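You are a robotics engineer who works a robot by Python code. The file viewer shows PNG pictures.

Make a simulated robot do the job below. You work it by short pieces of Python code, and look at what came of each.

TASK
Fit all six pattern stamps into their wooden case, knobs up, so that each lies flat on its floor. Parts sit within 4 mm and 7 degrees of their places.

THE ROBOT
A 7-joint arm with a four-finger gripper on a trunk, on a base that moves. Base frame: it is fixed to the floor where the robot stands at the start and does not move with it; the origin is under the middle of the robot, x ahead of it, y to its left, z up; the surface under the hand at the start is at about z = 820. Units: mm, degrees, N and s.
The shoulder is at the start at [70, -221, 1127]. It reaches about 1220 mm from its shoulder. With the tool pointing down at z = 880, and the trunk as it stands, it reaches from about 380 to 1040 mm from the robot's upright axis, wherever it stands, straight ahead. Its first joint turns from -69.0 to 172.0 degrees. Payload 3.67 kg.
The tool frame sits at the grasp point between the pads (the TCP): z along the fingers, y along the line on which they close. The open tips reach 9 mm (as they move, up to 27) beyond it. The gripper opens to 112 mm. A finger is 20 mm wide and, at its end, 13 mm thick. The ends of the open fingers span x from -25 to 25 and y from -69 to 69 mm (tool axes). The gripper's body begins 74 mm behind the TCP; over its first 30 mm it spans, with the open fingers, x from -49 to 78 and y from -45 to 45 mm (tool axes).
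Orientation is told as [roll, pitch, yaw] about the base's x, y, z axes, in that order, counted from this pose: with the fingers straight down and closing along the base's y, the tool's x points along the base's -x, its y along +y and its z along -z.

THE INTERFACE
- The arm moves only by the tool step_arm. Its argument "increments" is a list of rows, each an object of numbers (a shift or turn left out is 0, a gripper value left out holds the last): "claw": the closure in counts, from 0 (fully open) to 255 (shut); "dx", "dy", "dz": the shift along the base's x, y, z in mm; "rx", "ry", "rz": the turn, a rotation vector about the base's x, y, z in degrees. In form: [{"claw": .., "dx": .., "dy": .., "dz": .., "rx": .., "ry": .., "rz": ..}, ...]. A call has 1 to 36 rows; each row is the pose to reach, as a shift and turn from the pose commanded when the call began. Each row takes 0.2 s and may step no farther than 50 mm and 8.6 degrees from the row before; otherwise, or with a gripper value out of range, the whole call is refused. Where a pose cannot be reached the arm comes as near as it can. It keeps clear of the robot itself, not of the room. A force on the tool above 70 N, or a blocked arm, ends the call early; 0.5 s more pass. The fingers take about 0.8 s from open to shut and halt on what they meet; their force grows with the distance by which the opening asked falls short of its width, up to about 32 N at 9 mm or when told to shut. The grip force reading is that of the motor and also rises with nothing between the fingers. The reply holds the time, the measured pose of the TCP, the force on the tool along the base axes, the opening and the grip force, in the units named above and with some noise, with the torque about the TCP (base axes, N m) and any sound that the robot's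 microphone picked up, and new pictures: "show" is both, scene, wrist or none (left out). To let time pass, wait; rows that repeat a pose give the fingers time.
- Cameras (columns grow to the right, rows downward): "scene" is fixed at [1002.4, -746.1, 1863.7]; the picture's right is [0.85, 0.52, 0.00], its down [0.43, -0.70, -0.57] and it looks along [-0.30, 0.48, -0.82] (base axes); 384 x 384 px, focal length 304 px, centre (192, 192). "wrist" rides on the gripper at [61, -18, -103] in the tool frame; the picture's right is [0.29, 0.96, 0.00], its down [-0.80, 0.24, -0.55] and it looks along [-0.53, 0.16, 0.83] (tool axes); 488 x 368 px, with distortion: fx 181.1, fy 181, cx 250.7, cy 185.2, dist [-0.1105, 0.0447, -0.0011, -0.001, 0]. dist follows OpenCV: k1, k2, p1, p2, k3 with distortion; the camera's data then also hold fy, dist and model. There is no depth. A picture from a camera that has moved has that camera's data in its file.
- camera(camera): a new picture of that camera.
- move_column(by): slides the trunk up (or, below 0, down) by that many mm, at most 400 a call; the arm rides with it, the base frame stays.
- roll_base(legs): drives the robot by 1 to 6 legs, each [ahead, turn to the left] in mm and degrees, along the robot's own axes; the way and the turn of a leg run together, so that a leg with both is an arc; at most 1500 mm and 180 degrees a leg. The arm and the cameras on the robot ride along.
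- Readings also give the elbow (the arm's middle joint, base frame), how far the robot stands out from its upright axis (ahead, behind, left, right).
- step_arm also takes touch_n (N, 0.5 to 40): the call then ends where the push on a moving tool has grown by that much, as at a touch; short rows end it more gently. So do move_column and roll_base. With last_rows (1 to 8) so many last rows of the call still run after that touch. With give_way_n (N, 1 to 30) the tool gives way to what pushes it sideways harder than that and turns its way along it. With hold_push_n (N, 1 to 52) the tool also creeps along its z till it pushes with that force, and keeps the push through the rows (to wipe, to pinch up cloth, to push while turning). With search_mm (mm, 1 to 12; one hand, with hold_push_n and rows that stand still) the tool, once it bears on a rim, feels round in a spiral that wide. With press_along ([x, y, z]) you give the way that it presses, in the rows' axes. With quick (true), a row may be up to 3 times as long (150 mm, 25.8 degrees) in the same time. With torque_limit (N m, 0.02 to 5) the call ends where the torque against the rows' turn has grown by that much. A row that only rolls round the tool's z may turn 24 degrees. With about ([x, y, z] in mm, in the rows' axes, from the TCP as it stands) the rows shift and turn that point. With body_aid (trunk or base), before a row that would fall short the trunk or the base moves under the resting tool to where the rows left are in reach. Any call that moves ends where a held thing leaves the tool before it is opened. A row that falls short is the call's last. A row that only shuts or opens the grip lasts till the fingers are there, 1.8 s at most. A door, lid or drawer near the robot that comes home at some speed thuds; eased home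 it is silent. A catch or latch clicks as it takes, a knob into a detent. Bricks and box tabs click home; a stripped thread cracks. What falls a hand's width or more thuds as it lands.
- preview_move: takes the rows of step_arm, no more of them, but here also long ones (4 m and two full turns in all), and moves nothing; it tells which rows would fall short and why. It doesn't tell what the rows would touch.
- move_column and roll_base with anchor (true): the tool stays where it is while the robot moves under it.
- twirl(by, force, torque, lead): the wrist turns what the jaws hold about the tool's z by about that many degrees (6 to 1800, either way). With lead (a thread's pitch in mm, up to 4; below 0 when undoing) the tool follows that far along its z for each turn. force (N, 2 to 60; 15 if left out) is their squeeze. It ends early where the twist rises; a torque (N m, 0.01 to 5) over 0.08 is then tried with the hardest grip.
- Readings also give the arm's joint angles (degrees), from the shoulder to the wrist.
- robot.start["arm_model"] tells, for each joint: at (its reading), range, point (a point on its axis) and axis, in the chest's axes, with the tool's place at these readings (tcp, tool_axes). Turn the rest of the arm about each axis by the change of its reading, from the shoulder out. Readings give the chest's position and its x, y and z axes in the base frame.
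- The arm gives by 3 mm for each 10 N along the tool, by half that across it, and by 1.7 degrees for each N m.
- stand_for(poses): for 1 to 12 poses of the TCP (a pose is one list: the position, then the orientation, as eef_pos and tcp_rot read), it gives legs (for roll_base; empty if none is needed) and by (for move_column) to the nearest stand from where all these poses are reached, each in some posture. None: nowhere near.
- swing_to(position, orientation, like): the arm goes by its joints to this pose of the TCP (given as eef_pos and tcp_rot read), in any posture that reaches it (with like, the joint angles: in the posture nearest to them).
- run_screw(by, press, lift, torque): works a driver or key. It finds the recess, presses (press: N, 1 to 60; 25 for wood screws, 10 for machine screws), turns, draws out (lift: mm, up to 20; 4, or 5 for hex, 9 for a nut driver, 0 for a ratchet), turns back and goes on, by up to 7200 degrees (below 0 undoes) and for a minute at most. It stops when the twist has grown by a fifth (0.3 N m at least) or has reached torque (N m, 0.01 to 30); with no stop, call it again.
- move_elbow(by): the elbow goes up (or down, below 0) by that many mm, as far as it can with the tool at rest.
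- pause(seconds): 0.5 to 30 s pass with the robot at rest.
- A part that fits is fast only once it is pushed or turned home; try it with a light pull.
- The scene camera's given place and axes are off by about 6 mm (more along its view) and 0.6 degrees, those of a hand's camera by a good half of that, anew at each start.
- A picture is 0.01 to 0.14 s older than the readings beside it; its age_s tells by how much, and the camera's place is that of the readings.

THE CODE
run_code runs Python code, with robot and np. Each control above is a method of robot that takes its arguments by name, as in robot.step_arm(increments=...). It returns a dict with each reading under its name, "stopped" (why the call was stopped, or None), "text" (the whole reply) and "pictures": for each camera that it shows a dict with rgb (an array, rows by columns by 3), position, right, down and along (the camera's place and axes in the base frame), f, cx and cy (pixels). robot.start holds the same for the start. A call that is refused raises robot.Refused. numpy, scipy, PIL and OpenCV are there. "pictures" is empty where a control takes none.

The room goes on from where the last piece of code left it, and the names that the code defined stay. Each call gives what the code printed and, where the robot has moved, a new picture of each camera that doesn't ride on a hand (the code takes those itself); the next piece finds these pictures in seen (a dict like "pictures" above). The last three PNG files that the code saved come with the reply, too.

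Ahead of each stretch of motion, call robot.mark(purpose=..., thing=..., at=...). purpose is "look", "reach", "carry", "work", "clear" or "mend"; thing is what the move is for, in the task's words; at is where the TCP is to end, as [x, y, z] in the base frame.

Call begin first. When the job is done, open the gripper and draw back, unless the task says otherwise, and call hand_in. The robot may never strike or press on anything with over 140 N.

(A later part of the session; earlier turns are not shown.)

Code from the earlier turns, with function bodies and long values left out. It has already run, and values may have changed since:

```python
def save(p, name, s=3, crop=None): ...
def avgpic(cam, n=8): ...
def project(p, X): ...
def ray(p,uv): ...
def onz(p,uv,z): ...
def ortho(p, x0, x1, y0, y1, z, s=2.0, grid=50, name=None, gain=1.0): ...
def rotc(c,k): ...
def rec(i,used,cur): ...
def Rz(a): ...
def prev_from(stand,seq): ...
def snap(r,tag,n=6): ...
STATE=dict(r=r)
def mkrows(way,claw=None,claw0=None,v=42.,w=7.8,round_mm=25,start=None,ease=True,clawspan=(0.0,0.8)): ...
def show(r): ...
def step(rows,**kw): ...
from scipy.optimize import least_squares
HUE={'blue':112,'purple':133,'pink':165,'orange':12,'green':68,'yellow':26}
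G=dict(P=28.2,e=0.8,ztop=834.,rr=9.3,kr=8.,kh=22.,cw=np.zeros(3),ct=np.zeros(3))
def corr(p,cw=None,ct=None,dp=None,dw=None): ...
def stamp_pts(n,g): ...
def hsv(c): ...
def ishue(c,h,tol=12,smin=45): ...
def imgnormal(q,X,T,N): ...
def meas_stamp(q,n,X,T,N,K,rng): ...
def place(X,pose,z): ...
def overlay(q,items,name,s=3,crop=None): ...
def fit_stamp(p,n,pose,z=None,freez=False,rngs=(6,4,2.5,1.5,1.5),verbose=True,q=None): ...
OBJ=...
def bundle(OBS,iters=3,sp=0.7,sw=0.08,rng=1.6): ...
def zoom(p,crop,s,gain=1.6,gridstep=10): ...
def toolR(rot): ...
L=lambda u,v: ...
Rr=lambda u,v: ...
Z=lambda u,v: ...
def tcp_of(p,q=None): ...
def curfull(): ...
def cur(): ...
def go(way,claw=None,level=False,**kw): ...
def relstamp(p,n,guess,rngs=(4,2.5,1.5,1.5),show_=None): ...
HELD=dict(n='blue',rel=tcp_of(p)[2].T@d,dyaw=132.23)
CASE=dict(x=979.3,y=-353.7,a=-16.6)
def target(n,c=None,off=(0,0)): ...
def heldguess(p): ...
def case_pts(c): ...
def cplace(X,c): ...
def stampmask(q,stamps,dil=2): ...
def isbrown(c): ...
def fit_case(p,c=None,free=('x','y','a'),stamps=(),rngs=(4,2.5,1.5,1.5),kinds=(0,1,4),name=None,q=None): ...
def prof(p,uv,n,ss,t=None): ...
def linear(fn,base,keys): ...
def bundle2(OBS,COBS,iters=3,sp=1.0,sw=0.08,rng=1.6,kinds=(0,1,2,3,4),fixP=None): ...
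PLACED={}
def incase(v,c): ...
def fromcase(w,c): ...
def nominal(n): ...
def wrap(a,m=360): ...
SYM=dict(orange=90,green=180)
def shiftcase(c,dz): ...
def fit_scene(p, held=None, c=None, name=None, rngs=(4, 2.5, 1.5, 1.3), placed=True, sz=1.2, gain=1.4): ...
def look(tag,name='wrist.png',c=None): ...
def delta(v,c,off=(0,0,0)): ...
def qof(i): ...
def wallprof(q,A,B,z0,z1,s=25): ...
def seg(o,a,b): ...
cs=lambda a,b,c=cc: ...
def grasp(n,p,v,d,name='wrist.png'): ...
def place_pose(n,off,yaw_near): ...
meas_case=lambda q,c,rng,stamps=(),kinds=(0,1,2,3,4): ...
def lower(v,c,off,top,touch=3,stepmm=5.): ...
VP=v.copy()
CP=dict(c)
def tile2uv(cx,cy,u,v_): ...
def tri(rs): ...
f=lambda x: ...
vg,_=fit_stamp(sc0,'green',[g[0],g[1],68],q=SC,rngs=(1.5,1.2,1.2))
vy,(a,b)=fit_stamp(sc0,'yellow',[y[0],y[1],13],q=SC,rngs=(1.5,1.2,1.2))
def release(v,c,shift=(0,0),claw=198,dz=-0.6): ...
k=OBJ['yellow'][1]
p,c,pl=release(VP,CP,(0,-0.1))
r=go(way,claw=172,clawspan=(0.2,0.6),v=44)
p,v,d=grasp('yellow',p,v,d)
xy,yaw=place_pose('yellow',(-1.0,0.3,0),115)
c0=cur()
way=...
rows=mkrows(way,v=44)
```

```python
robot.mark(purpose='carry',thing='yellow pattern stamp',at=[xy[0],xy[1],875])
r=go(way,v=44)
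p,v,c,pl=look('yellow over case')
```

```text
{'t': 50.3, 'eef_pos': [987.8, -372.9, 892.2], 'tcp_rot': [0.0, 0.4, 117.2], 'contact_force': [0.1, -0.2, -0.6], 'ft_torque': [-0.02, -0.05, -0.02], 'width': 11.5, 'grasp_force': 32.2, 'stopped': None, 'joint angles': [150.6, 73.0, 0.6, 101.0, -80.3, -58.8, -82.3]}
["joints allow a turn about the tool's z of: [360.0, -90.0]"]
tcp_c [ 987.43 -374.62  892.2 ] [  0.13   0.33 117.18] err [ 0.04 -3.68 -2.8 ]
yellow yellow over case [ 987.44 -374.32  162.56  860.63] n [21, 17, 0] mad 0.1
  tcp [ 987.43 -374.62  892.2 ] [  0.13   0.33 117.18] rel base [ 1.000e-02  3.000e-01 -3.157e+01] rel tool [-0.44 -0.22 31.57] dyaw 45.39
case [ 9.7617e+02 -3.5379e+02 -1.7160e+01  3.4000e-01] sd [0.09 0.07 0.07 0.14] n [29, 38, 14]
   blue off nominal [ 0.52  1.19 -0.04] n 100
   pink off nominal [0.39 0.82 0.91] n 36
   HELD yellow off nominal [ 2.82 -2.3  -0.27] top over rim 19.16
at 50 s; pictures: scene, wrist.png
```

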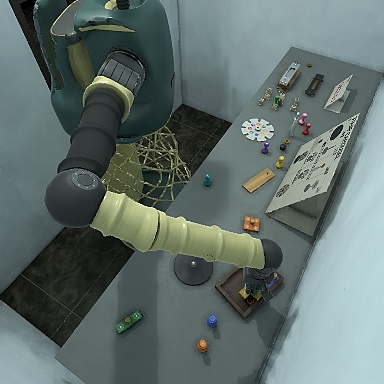

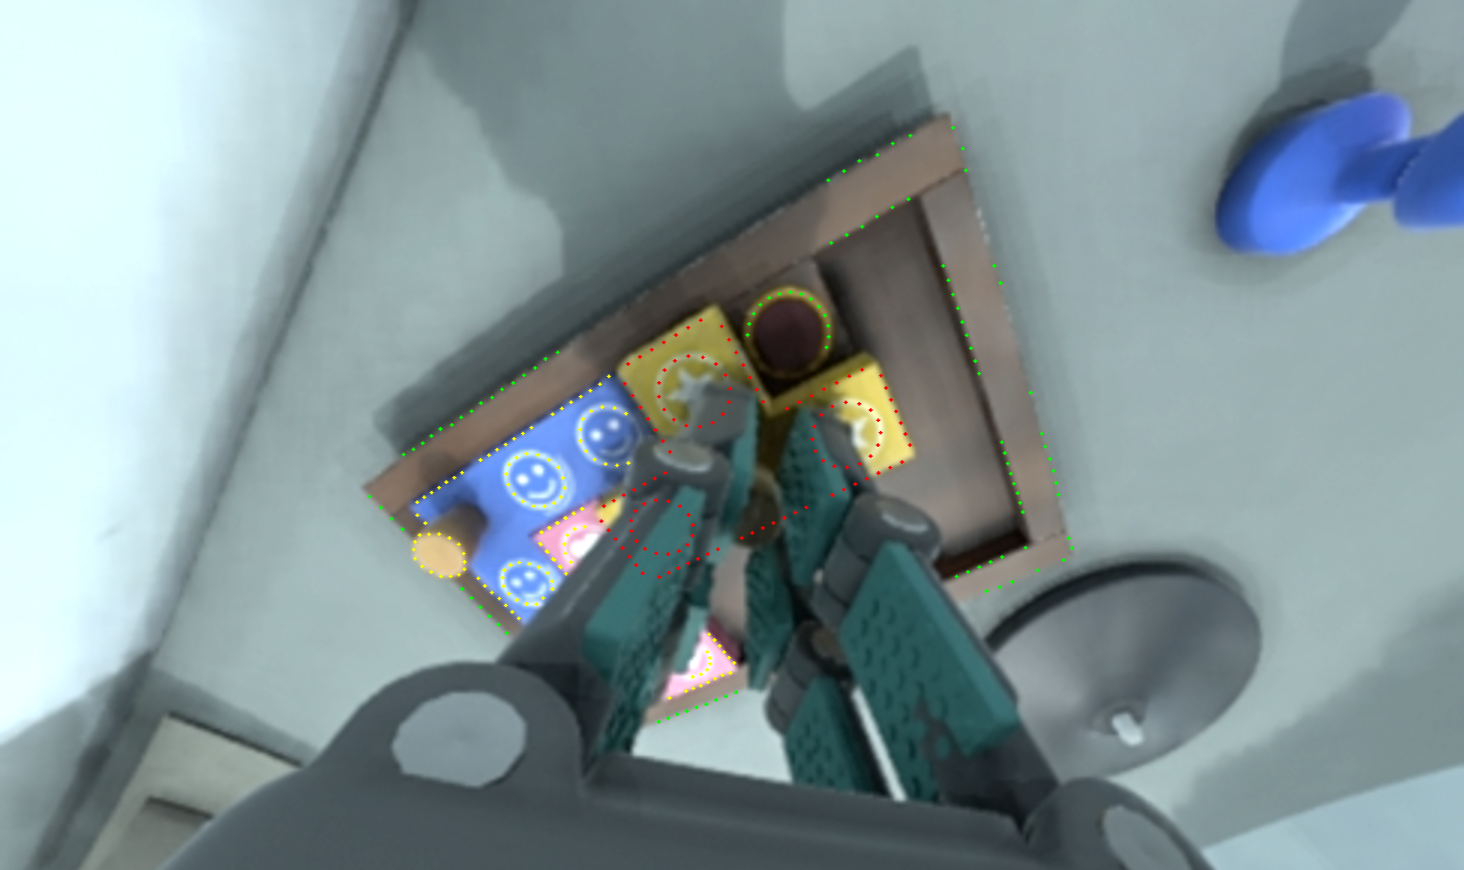

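```python
print(r['elbow'])
CASE.update(x=c['x'],y=c['y'],a=c['a'])
def align(v,c,off,top=18.5):
    d=delta(v,c,off); dz=-(v[3]-c['zr']-top); print('move',d.round(2),round(dz,2))
    return step([dict(dx=d[0]*.7,dy=d[1]*.7,rz=d[2]*.7,dz=dz*.5),dict(dx=d[0],dy=d[1],rz=d[2],dz=dz)])
r=align(v,c,(-1.2,0.5,0),18.7)
p,v,c,pl=look('yellow aligned')
```

```text
[622.3, -564.8, 1364.7]
move [-3.02  3.86  0.27] -0.46
{'t': 51.7, 'eef_pos': [984.7, -369.7, 891.1], 'tcp_rot': [0.1, 0.1, 117.2], 'contact_force': [0.3, 0.1, 0.1], 'ft_torque': [0.0, -0.01, -0.02], 'width': 11.5, 'grasp_force': 31.8, 'stopped': None, 'joint angles': [150.3, 73.5, 0.6, 100.6, -79.9, -58.5, -83.1]}
["joints allow a turn about the tool's z of: [360.0, -90.0]"]
yellow yellow aligned [ 981.83 -370.98  162.67  858.  ] n [21, 17, 0] mad 0.1
  tcp [ 981.9  -371.35  889.62] [  0.19   0.14 117.27] rel base [ -0.08   0.37 -31.62] rel tool [-0.44 -0.21 31.62] dyaw 45.4
case [ 9.7471e+02 -3.5484e+02 -1.7150e+01 -8.0000e-01] sd [0.06 0.07 0.05 0.13] n [34, 69, 19]
   blue off nominal [ 0.41  1.18 -0.05] n 106
   pink off nominal [0.32 0.82 0.95] n 37
   HELD yellow off nominal [-2.45  0.68 -0.18] top over rim 17.67
at 52 s; pictures: scene, wrist.png
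```

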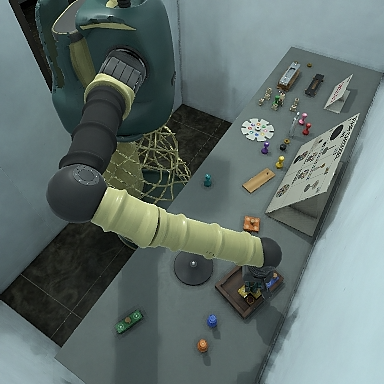

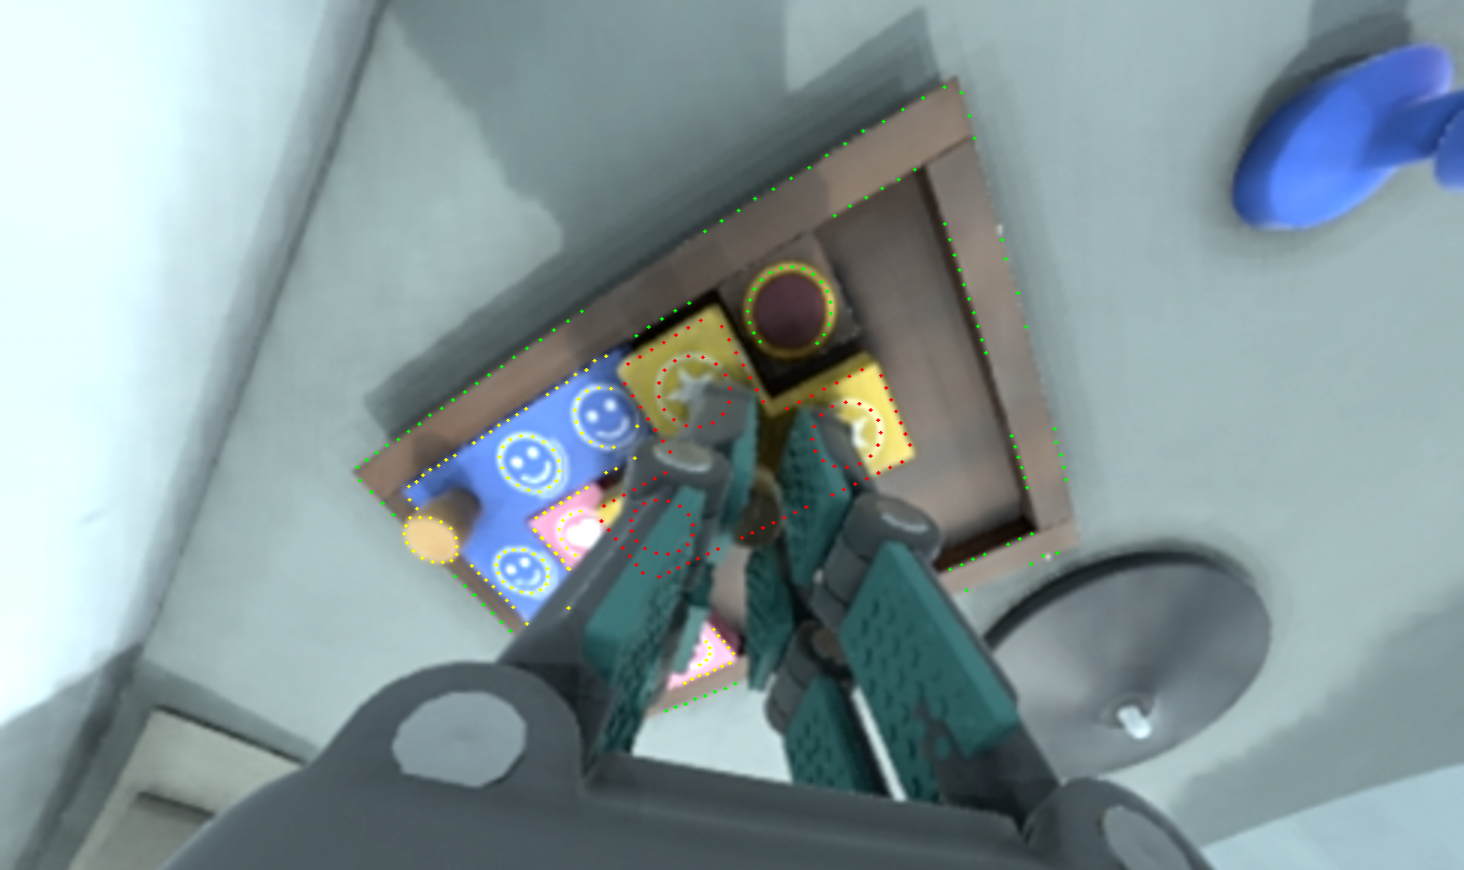

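```python
CASE.update(x=c['x'],y=c['y'],a=c['a'])
r=lower(v,c,(-1.5,0.6,0),7.5,stepmm=4)
p,v,c,pl=look('yellow half in')
```

```text
move [ 0.88 -0.36  0.18] -10.17
{'t': 53.6, 'eef_pos': [984.3, -367.5, 883.1], 'tcp_rot': [0.1, 0.0, 117.5], 'contact_force': [0.2, 0.0, -0.3], 'ft_torque': [-0.03, -0.02, -0.06], 'width': 11.5, 'grasp_force': 32.1, 'stopped': None, 'joint angles': [148.2, 73.1, 1.5, 100.4, -79.8, -57.4, -83.3]}
["joints allow a turn about the tool's z of: [360.0, -90.0]"]
yellow yellow half in [ 982.32 -368.72  162.85  851.53] n [28, 17, 0] mad 0.1
  tcp [ 982.29 -369.02  883.  ] [  0.21   0.16 117.54] rel base [ 3.000e-02  3.000e-01 -3.147e+01] rel tool [-0.34 -0.28 31.46] dyaw 45.31
case [ 974.32 -353.18  -17.25    1.14] sd [0.06 0.07 0.05 0.12] n [35, 72, 24]
   blue off nominal [ 0.31  1.35 -0.02] n 104
   pink off nominal [0.27 0.82 0.92] n 44
   HELD yellow off nominal [-1.76  1.53  0.1 ] top over rim 9.26
at 54 s; pictures: scene, wrist.png
```

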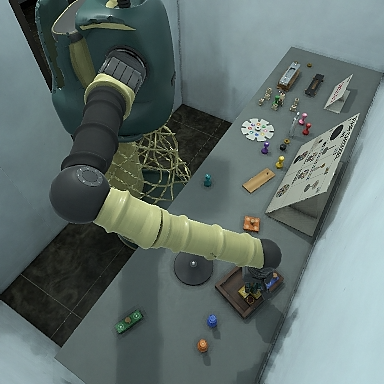

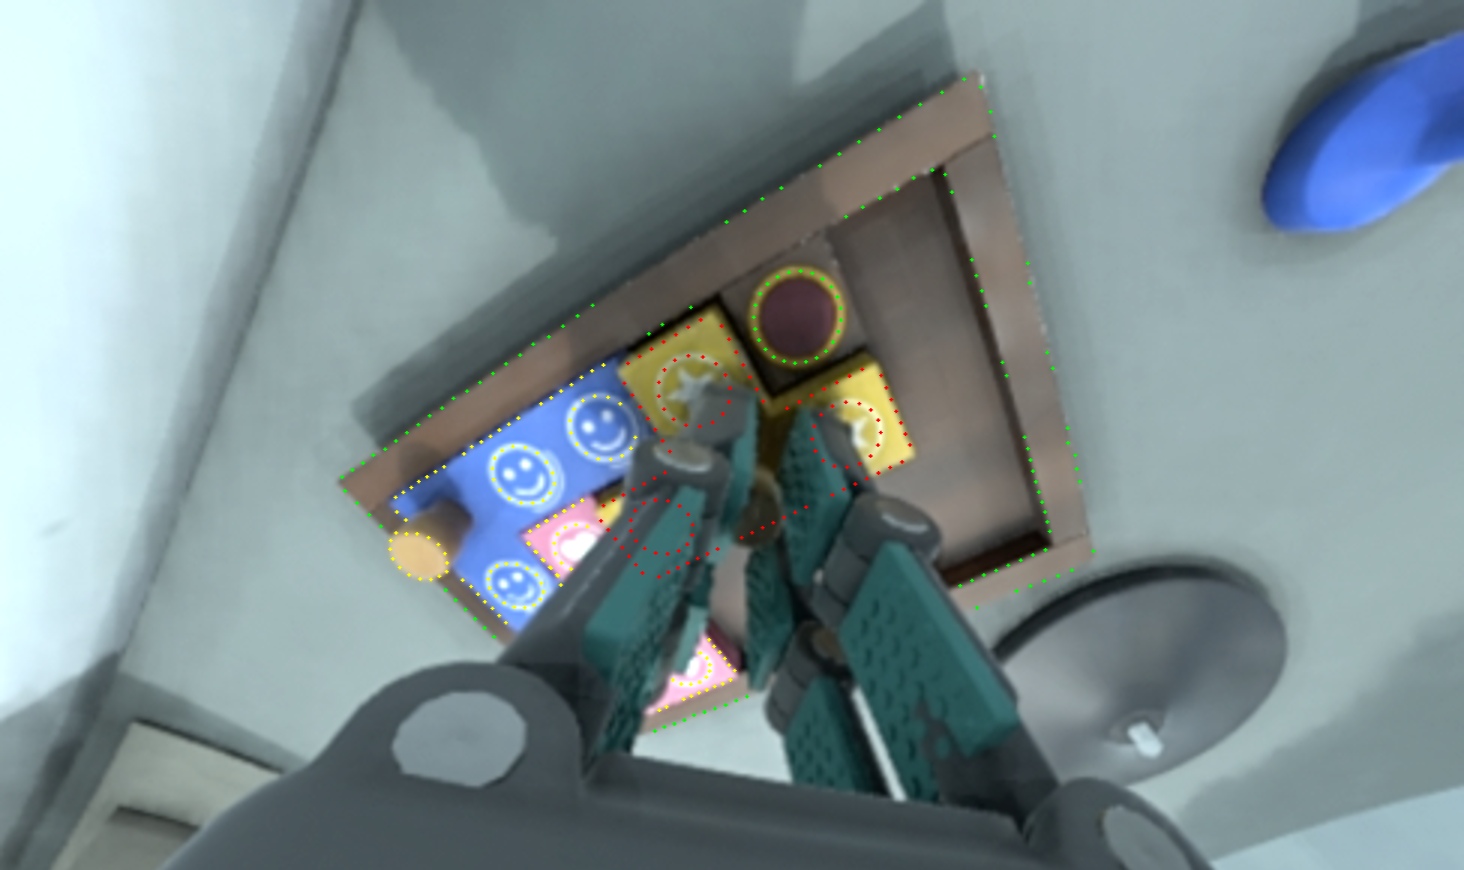

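```python
CASE.update(x=c['x'],y=c['y'],a=c['a'])
r=lower(v,c,(0.6,1.1,0),1.2,stepmm=2.)
p,v,c,pl=look('yellow down')
```

```text
move [ 2.12 -1.11 -0.1 ] -8.06
{'t': 55.5, 'eef_pos': [986.8, -369.7, 877.1], 'tcp_rot': [0.0, -0.1, 117.6], 'contact_force': [1.2, -0.3, -0.3], 'ft_torque': [0.02, -0.04, 0.0], 'width': 11.5, 'grasp_force': 32.0, 'stopped': "stopped in row 6: the force on the tool changed by as much as was asked; the commanded pose now lies on the row's line, as far along as the tool got", 'joint angles': [146.8, 72.9, 2.2, 99.8, -79.5, -56.6, -83.8]}
["joints allow a turn about the tool's z of: [360.0, -90.0]", "stopped in row 6: the force on the tool changed by as much as was asked; the commanded pose now lies on the row's line, as far along as the tool got"]
yellow yellow down [ 983.86 -369.16  162.93  845.95] n [31, 17, 0] mad 0.1
  tcp [ 983.81 -369.56  877.66] [5.000e-02 6.000e-02 1.176e+02] rel base [  0.05   0.4  -31.7 ] rel tool [-0.36 -0.26 31.7 ] dyaw 45.34
case [ 974.17 -352.93  -17.21    1.42] sd [0.07 0.06 0.06 0.11] n [31, 42, 20]
   blue off nominal [0.51 1.2  0.17] n 98
   pink off nominal [0.31 0.82 0.94] n 45
   HELD yellow off nominal [0.06 1.36 0.14] top over rim 3.41
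at 55 s; pictures: scene, wrist.png
```

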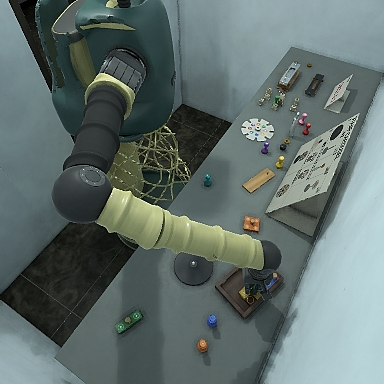

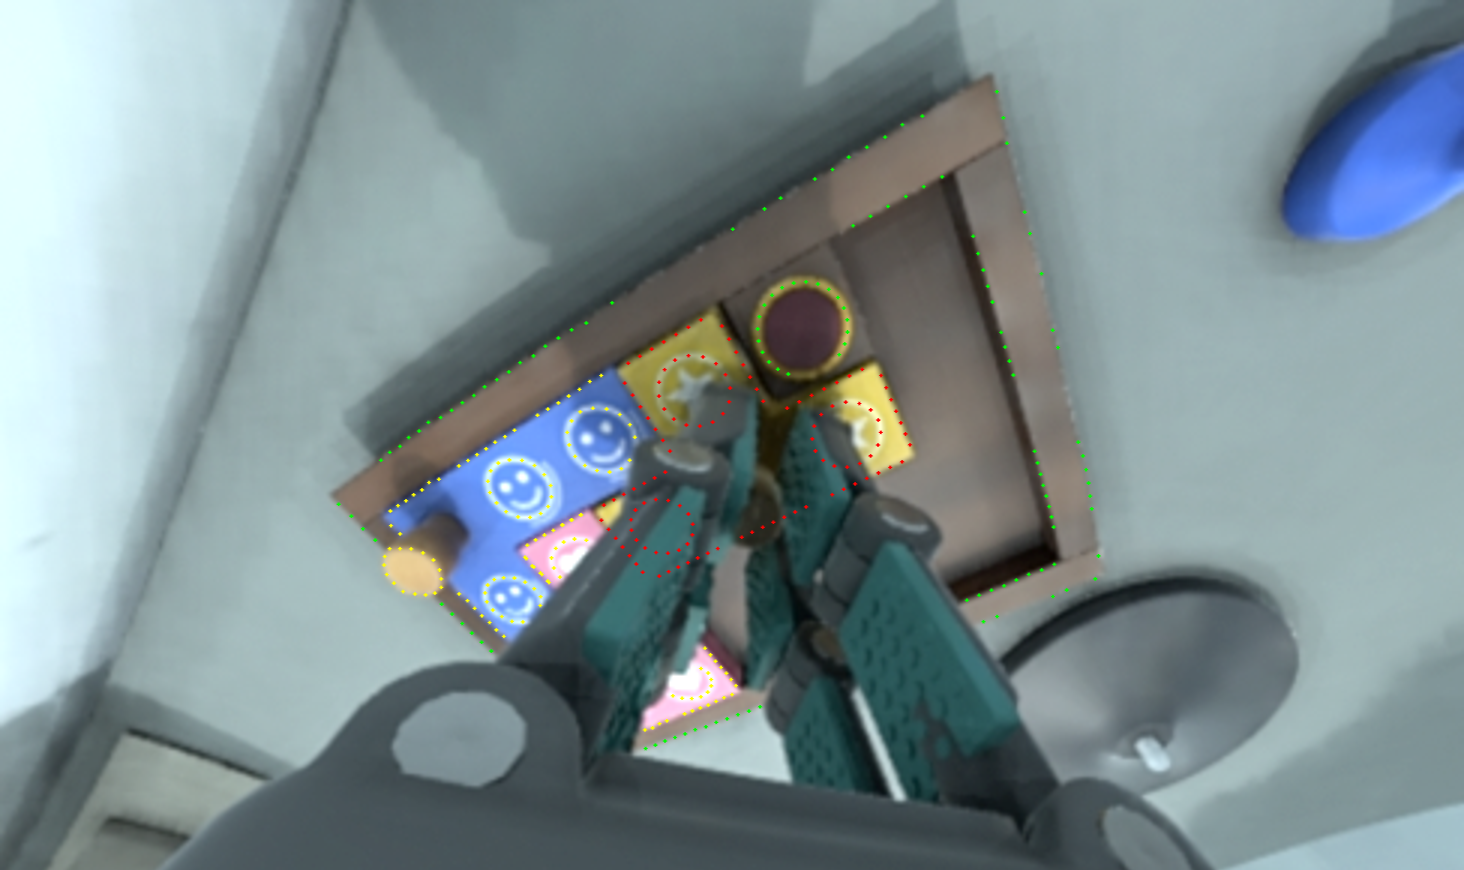

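```python
CASE.update(x=c['x'],y=c['y'],a=c['a']); PLACED['blue']=nominal('blue')+[0.52,0.9,-0.05]; PLACED['pink']=nominal('pink')+[0.33,0.65,0.88]
p,c,pl=release(v,c,(0.5,0.0)); PLACED['yellow']=pl['yellow']
k=OBJ['orange'][1]; c0=cur()
robot.mark(purpose='reach',thing='orange pattern stamp',at=[k[0],k[1],864])
r=go([(c0[0],c0[1],925,c0[3]),(k[0]+8,k[1]-20,925,92),(k[0],k[1],890,92)],claw=172,clawspan=(0.3,0.8))
p=snap(r,'above orange'); v,d=relstamp(p,'orange',k,rngs=(6,4,2.5,1.5,1.5),show_='wrist.png')
```

```text
{'t': 57.2, 'eef_pos': [986.7, -369.3, 877.1], 'tcp_rot': [0.2, -0.1, 117.6], 'contact_force': [0.0, 0.3, 1.1], 'ft_torque': [-0.02, 0.03, 0.01], 'width': 24.6, 'grasp_force': 0.1, 'stopped': None, 'joint angles': [146.8, 72.8, 2.1, 99.8, -79.4, -56.6, -83.7]}
['mean force: [0.03, 0.07, 0.04]', "joints allow a turn about the tool's z of: [360.0, -90.0]"]
case [ 974.15 -352.91  -17.21    1.38] sd [0.07 0.06 0.05 0.11] n [32, 47, 24]
   blue off nominal [0.55 1.21 0.24] n 84
   pink off nominal [0.26 0.9  0.92] n 59
   yellow off nominal [0.   1.4  0.23] n 53
{'t': 60.4, 'eef_pos': [889.2, -140.2, 888.7], 'tcp_rot': [0.2, -0.1, 91.8], 'contact_force': [0.0, -0.3, -0.3], 'ft_torque': [0.01, 0.04, 0.08], 'width': 36.6, 'grasp_force': 0.0, 'stopped': None, 'joint angles': [135.2, 54.7, 11.8, 119.5, -83.9, -45.6, -25.3]}
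["joints allow a turn about the tool's z of: [330.0, -140.0]"]
tcp_c [ 886.16 -141.18  886.65] [ 1.700e-01 -9.000e-02  9.183e+01] err [ 0.87 -0.43 -3.35]
orange above orange [ 886.84 -140.16   20.06  831.07] n [33, 0, 5] mad 0.19
  tcp [ 886.16 -141.18  886.65] [ 1.700e-01 -9.000e-02  9.183e+01] rel base [  0.68   1.02 -55.58] rel tool [-0.91 -0.88 55.58] dyaw -71.77
at 60 s; pictures: scene, o1.png, wrist.png
```

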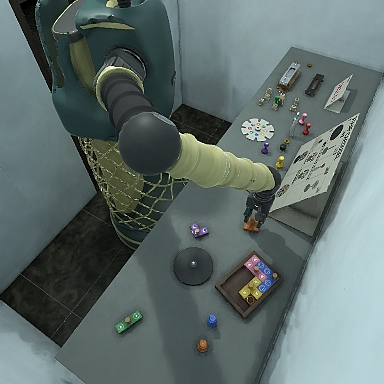

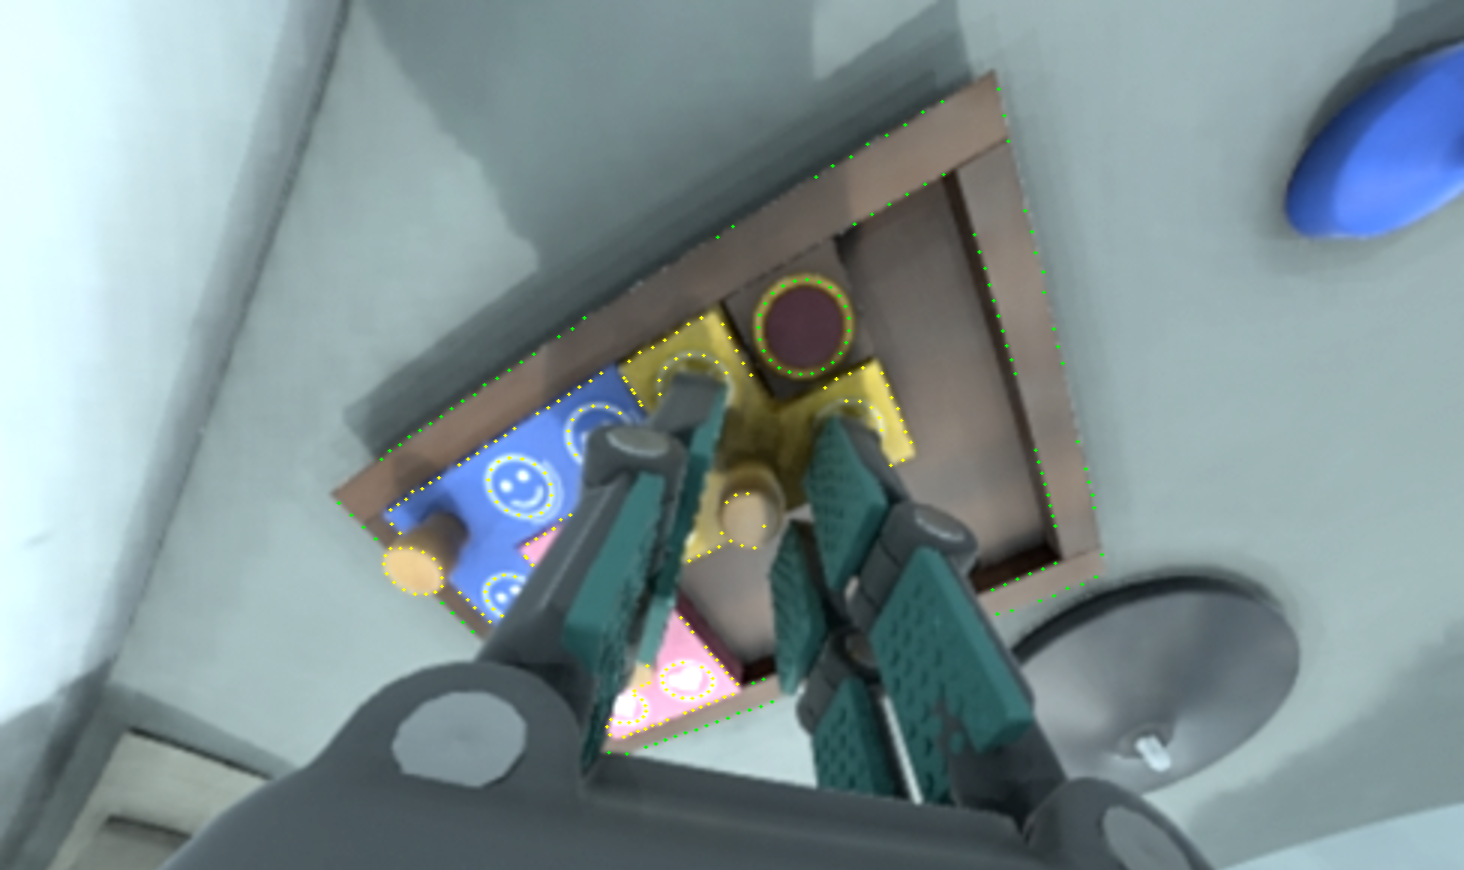

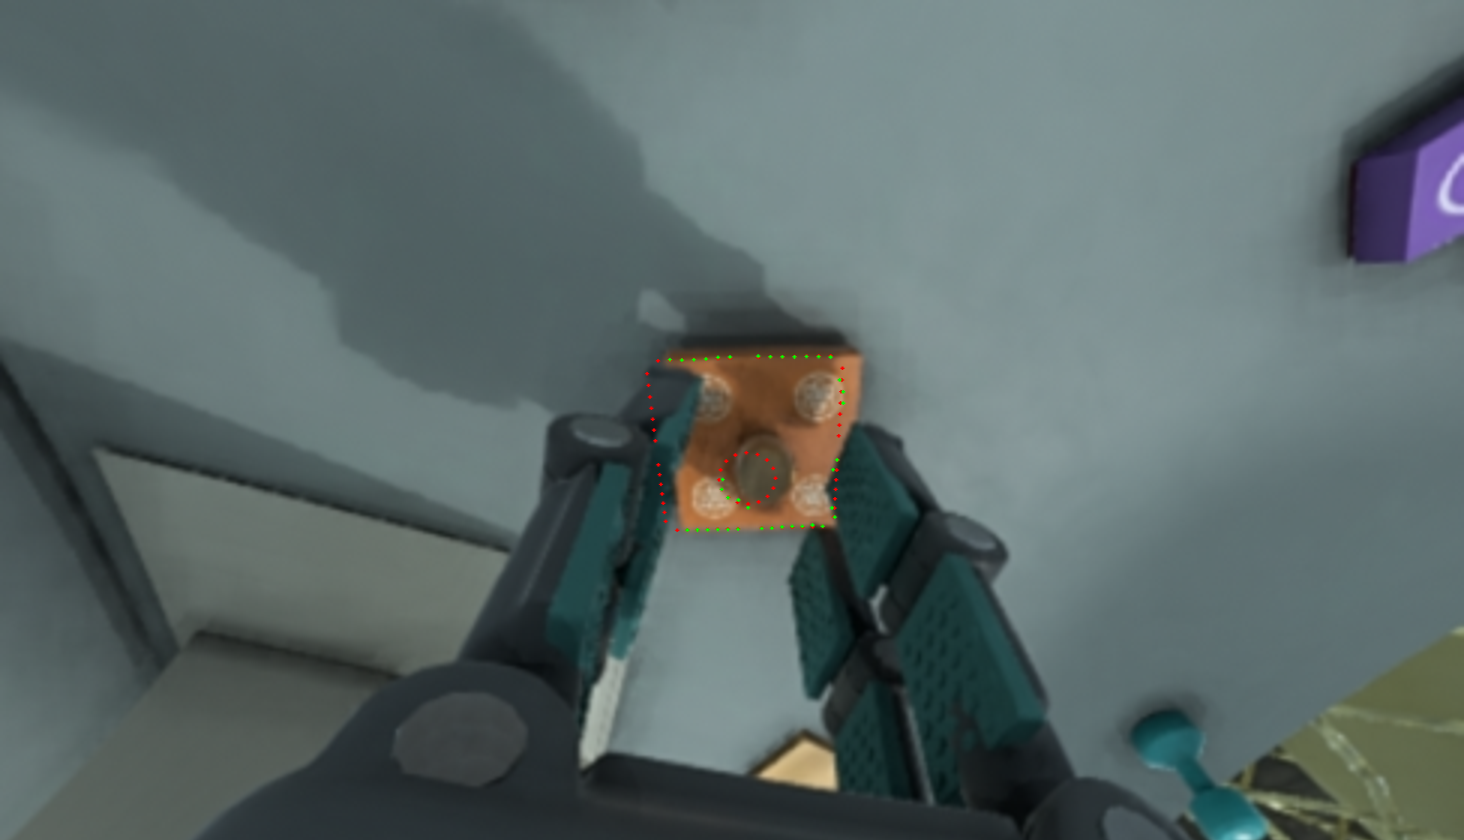

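```python
ORING=dict(o=15.4,r=6.6)
_sp=stamp_pts
def stamp_pts(n,g):
    X,T,N,K=_sp(n,g)
    if n=='orange':
        a=np.linspace(0,2*np.pi,14,endpoint=False); D=np.stack([np.cos(a),np.sin(a),0*a],1)
        for sx in (-1,1):
            for sy in (-1,1):
                X=np.vstack([X,D*ORING['r']+[sx*ORING['o'],sy*ORING['o'],0]]); T=np.vstack([T,D[:,[1,0,2]]*[-1,1,0]]); N=np.vstack([N,D]); K=np.r_[K,[3]*14]
    return X,T,N,K
_ms=meas_stamp
def meas_stamp(q,n,X,T,N,K,rng):
    m,nn,ok=_ms(q,n,X,T,N,K,rng)
    cs=prof(q,m,nn,np.array([-1.8,1.8])); hv=hsv(cs[:,1]); hi_=hsv(cs[:,0])
    teal=(np.abs(hv[:,0]-87)<9)&(hv[:,1]>85)
    ok=ok&~teal
    ok&=np.where(K==3,ishue(cs[:,1],HUE[n],12,90)&(hi_[:,1]<hv[:,1]-15)&(hi_[:,2]>hv[:,2]-10),True)
    return m,nn,ok
q=corr(p); kk=onz(q,np.array([763,474])/3.,831.5+G['kh']); print(kk)
rings=[onz(q,np.array(u)/3.,831.5) for u in ((818,397),(714,497),(812,496))]; print([np.round(Rz(-20.2)@(x-kk),1) for x in rings])
im=ortho(q,kk[0]-45,kk[0]+45,kk[1]-45,kk[1]+45,831.5,10,grid=10,name='o1.png',gain=1.5)
v,d=relstamp(p,'orange',[kk[0],kk[1],20.2,831.5],rngs=(2.5,2,1.5,1.5),show_='wrist.png')
```

```text
[ 883.35244647 -143.10619266  851.86657222]
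[array([-16.6, -14.4, -20.4]), array([ 15.4,  16.9, -20.4]), array([-15.8,  17.6, -20.4])]
orange above orange [ 882.27 -142.     19.53  831.53] n [37, 0, 1] mad 0.28
  tcp [ 886.16 -141.18  886.65] [ 1.700e-01 -9.000e-02  9.183e+01] rel base [ -3.89  -0.82 -55.12] rel tool [ 0.78  3.75 55.13] dyaw -72.3
at 60 s; pictures: o1.png, wrist.png
```

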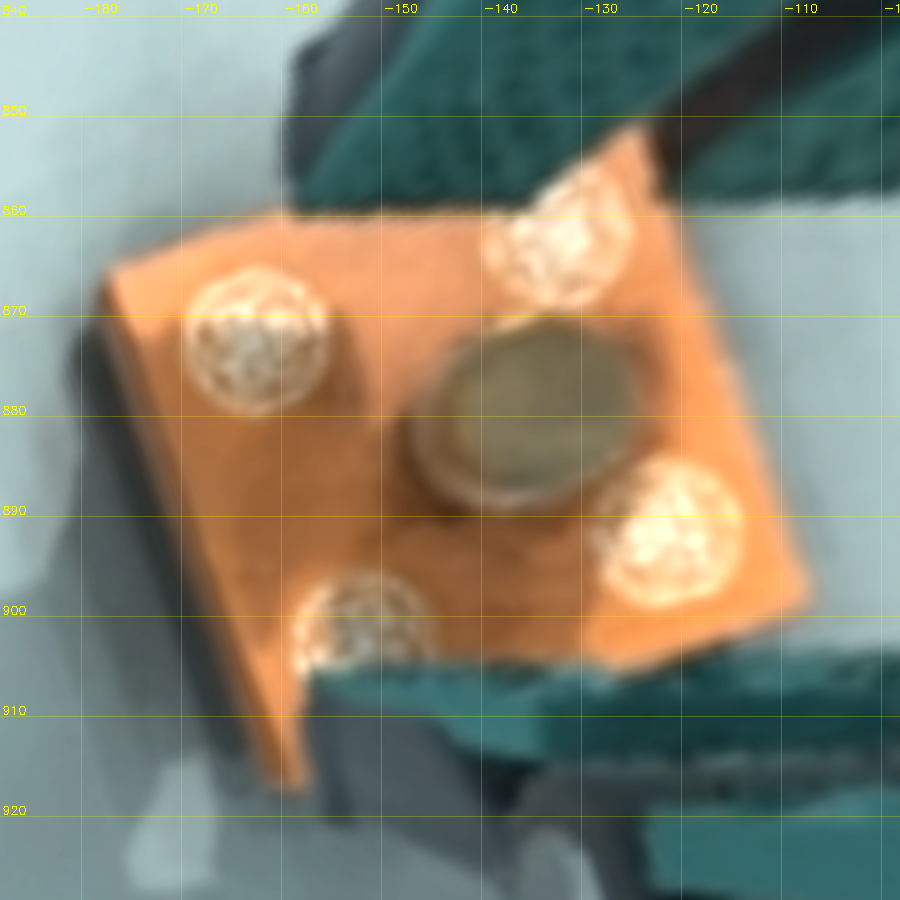

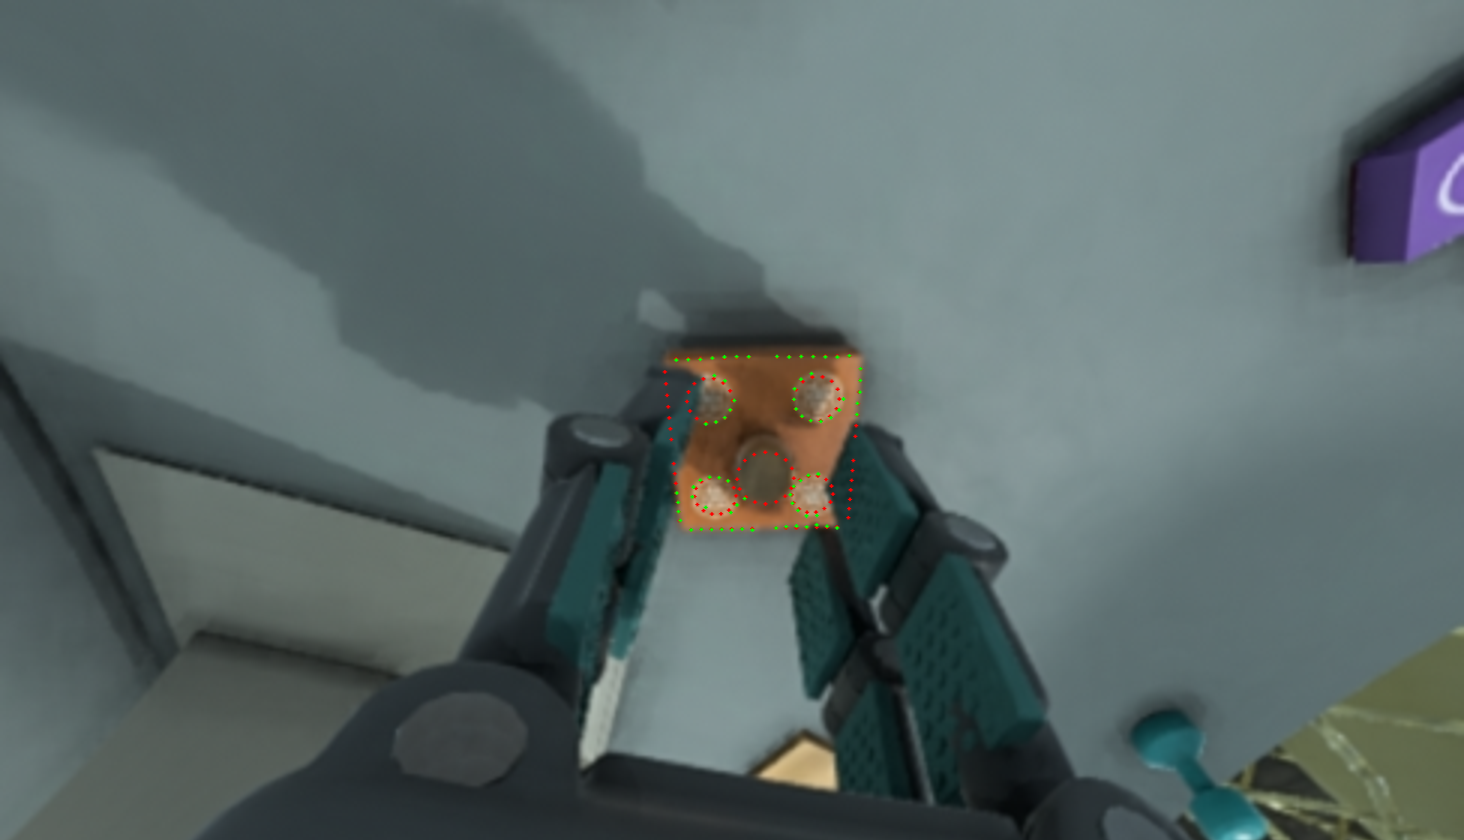

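```python
ORING.update(o=15.8,r=7.4)
v,d=relstamp(p,'orange',v,rngs=(1.5,1.3,1.3))
p,v,d=grasp('orange',p,v,d)
```

```text
orange above orange [ 882.24 -142.15   19.91  831.89] n [36, 0, 0] mad 0.2
  tcp [ 886.16 -141.18  886.65] [ 1.700e-01 -9.000e-02  9.183e+01] rel base [ -3.92  -0.98 -54.76] rel tool [ 0.93  3.78 54.77] dyaw -71.93
{'t': 62.7, 'eef_pos': [884.8, -140.7, 865.3], 'tcp_rot': [0.0, 0.2, 91.9], 'contact_force': [0.7, 0.2, 1.3], 'ft_torque': [0.06, 0.01, 0.0], 'width': 11.2, 'grasp_force': 32.0, 'stopped': None, 'joint angles': [132.4, 54.4, 12.2, 119.2, -86.3, -44.1, -23.4]}
['mean force: [-0.23, -0.07, 0.48]', "joints allow a turn about the tool's z of: [330.0, -140.0]"]
orange grip orange [ 883.56 -141.99   19.85  832.26] n [20, 0, 0] mad 0.11
  tcp [ 883.31 -142.46  865.14] [3.000e-02 1.600e-01 9.194e+01] rel base [  0.25   0.47 -32.87] rel tool [-0.55 -0.28 32.87] dyaw -72.09
at 63 s; pictures: scene, wrist.png
```

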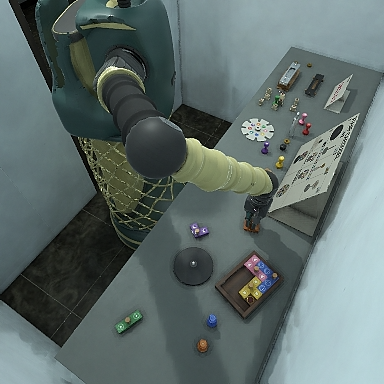

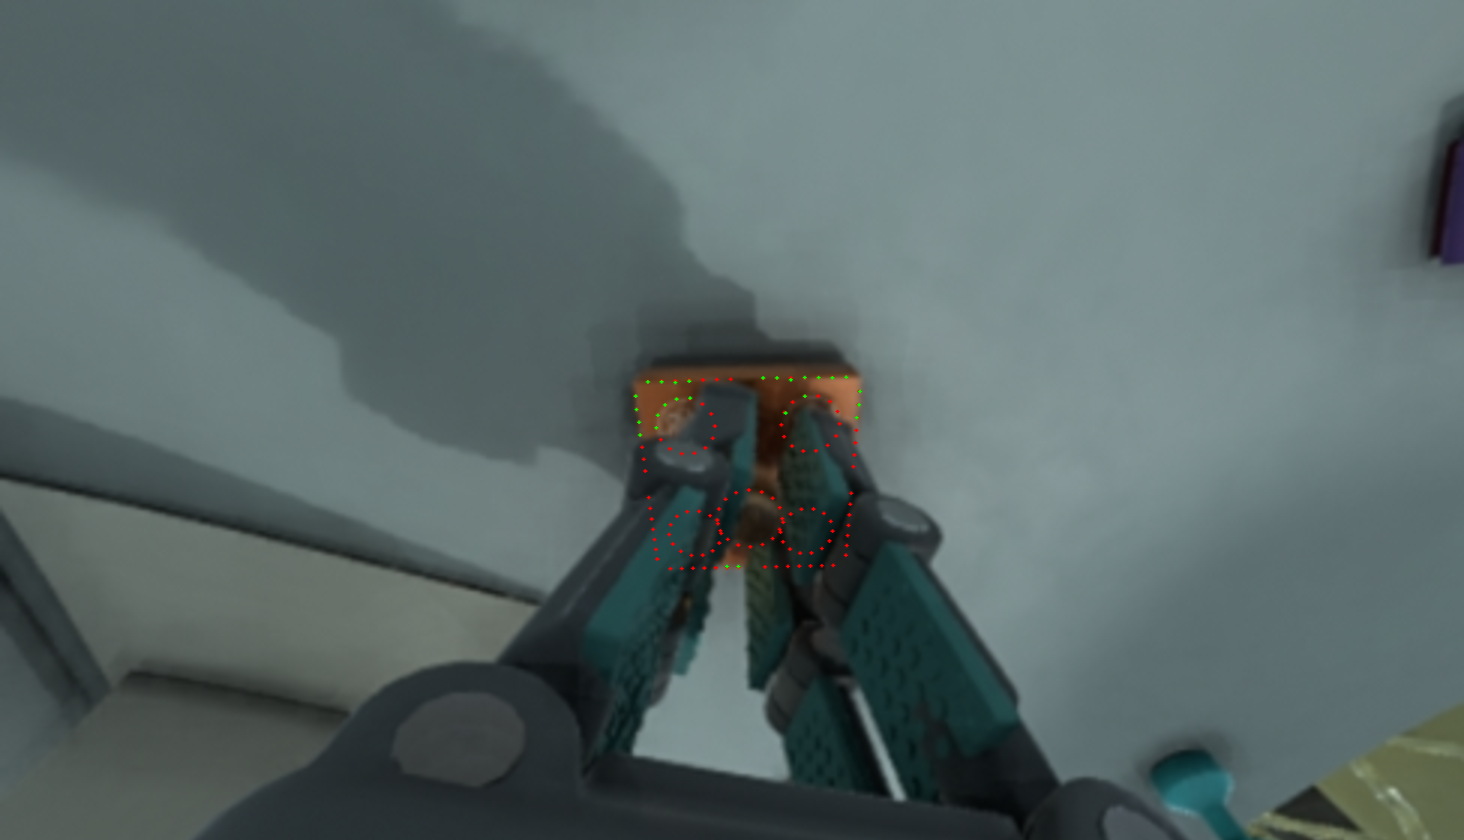

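```python
def fit_held(p,rngs=(2.5,1.6,1.3,1.3)):
    n=HELD['n']; q=corr(p); t,e,Rt=tcp_of(p); X,T,N,K=stamp_pts(n,G); x=np.r_[HELD['rel'],HELD['dyaw']]; x0=x.copy()
    def pose(x): P_=t+Rt@x[:3]; return np.r_[P_[:2],e[2]+x[3],P_[2]]
    Rl=Rt@np.diag([-1.,1,-1])
    def W(x,X): return t+Rt@x[:3]+X@(Rl@Rz(x[3])).T
    for rng in rngs:
        R=Rl@Rz(x[3]); m,nn,ok=meas_stamp(q,n,W(x,X),T@R.T,N@R.T,K,rng)
        def f(x):
            e_=((project(q,W(x,X[ok]))-m[ok])*nn[ok]).sum(1)/.3
            return np.r_[np.sign(e_)*np.sqrt(np.log1p(e_*e_))*.6,(x[:2]-[-0.3,-0.2])/.25,(x[2]-x0[2])/1.0,(x[3]-x0[3])/3]
        x=least_squares(f,x).x
    HELD['rel']=x[:3]; HELD['dyaw']=x[3]; print('held',n,x.round(2),'n',int(ok.sum()),'tcp',t.round(2),e.round(2))
    return pose(x)
def look(tag,name='wrist.png',c=None,rngs=(4,2.5,1.5,1.3)):
    p=snap(STATE['r'],tag); v=fit_held(p)
    c,pl=fit_scene(p,(HELD['n'],v,14.),c=c,name=name,rngs=rngs); p['held']=(HELD['n'],v,14.); return p,v,c,pl
fit_held(p)
CASE.update(x=975.8,y=-353.2,a=-17.18)
xy,yaw=place_pose('orange',(0,-1.5,0),55); print(xy,yaw); c0=cur()
robot.mark(purpose='carry',thing='orange pattern stamp',at=[xy[0],xy[1],876])
r=go([(c0[0],c0[1],922,c0[3]),(xy[0]-4,xy[1]+8,930,yaw),(xy[0],xy[1],920,yaw),(xy[0],xy[1],896,yaw)],round_mm=18)
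p,v,c,pl=look('orange over case')
```

```text
held orange [ -0.41  -0.24  32.64 -72.01] n 28 tcp [ 883.31 -142.46  865.14] [3.000e-02 1.600e-01 9.194e+01]
[ 948.17403363 -346.56451994] 54.834575712003634
{'t': 65.9, 'eef_pos': [948.8, -345.9, 895.4], 'tcp_rot': [0.1, 0.2, 54.8], 'contact_force': [0.1, -0.1, -1.9], 'ft_torque': [0.04, 0.02, -0.04], 'width': 11.2, 'grasp_force': 31.5, 'stopped': None, 'joint angles': [154.9, 68.6, -7.7, 106.7, -78.2, -53.0, -16.9]}
["joints allow a turn about the tool's z of: [300.0, -150.0]"]
tcp_c [ 947.57 -345.58  895.38] [ 0.08  0.23 54.91] err [-0.6   0.99 -0.62]
held orange [ -0.28  -0.27  32.03 -72.08] n 23 tcp [ 947.57 -345.58  895.38] [ 0.08  0.23 54.91]
case [ 9.7525e+02 -3.5261e+02 -1.7100e+01  3.7000e-01] sd [0.07 0.05 0.05 0.12] n [48, 81, 24]
   blue off nominal [0.83 0.9  0.21] n 78
   pink off nominal [0.55 0.62 0.9 ] n 8
   yellow off nominal [0.15 1.49 0.26] n 104
   HELD orange off nominal [-0.27 -1.34 -0.06] top over rim 21.85
at 66 s; pictures: scene, wrist.png
```

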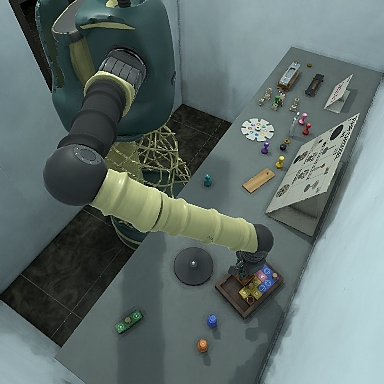

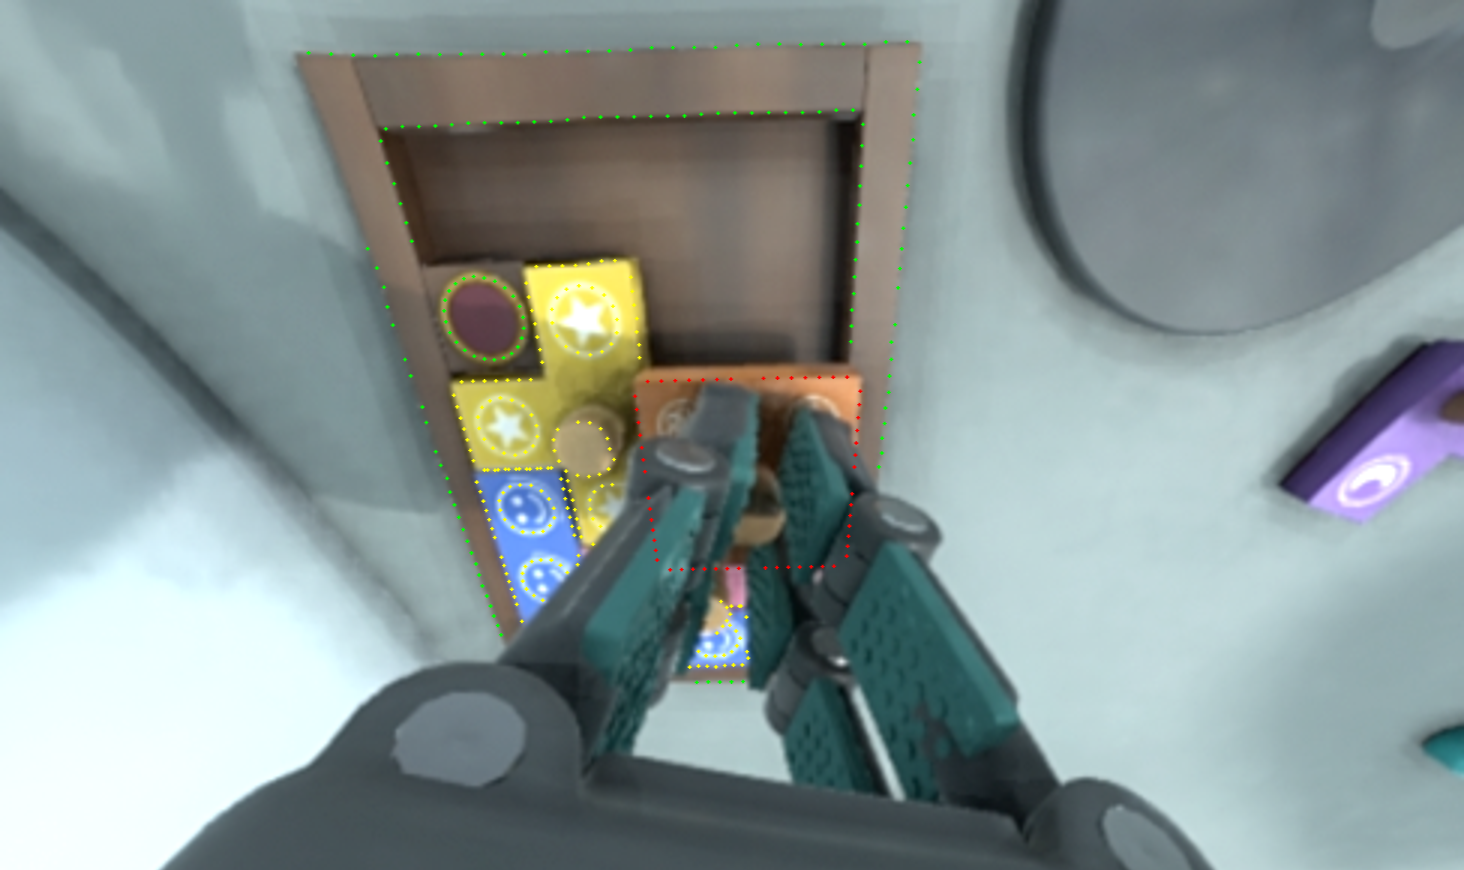

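```python
CASE.update(x=c['x'],y=c['y'],a=c['a'])
r=lower(v,c,(0.05,-1.2,0),8,stepmm=4.5)
p,v,c,pl=look('orange half in')
```

```text
move [0.34 0.05 0.06] -13.85
{'t': 68.2, 'eef_pos': [949.4, -346.6, 882.9], 'tcp_rot': [0.1, 0.2, 54.8], 'contact_force': [0.4, 0.2, 0.3], 'ft_torque': [-0.03, 0.0, 0.01], 'width': 11.2, 'grasp_force': 31.8, 'stopped': None, 'joint angles': [152.8, 69.0, -6.6, 106.2, -78.8, -52.1, -16.7]}
["joints allow a turn about the tool's z of: [300.0, -150.0]"]
held orange [ -0.24  -0.22  32.   -72.  ] n 17 tcp [ 948.56 -345.62  882.23] [ 0.15  0.21 54.75]
case [ 9.7564e+02 -3.5193e+02 -1.7240e+01  9.4000e-01] sd [0.07 0.05 0.05 0.1 ] n [47, 87, 24]
   blue off nominal [0.96 0.97 0.16] n 72
   pink off nominal [0.57 0.83 0.87] n 9
   yellow off nominal [0.25 1.51 0.14] n 92
   HELD orange off nominal [ 0.43 -1.92 -0.  ] top over rim 8.16
at 68 s; pictures: scene, wrist.png
```

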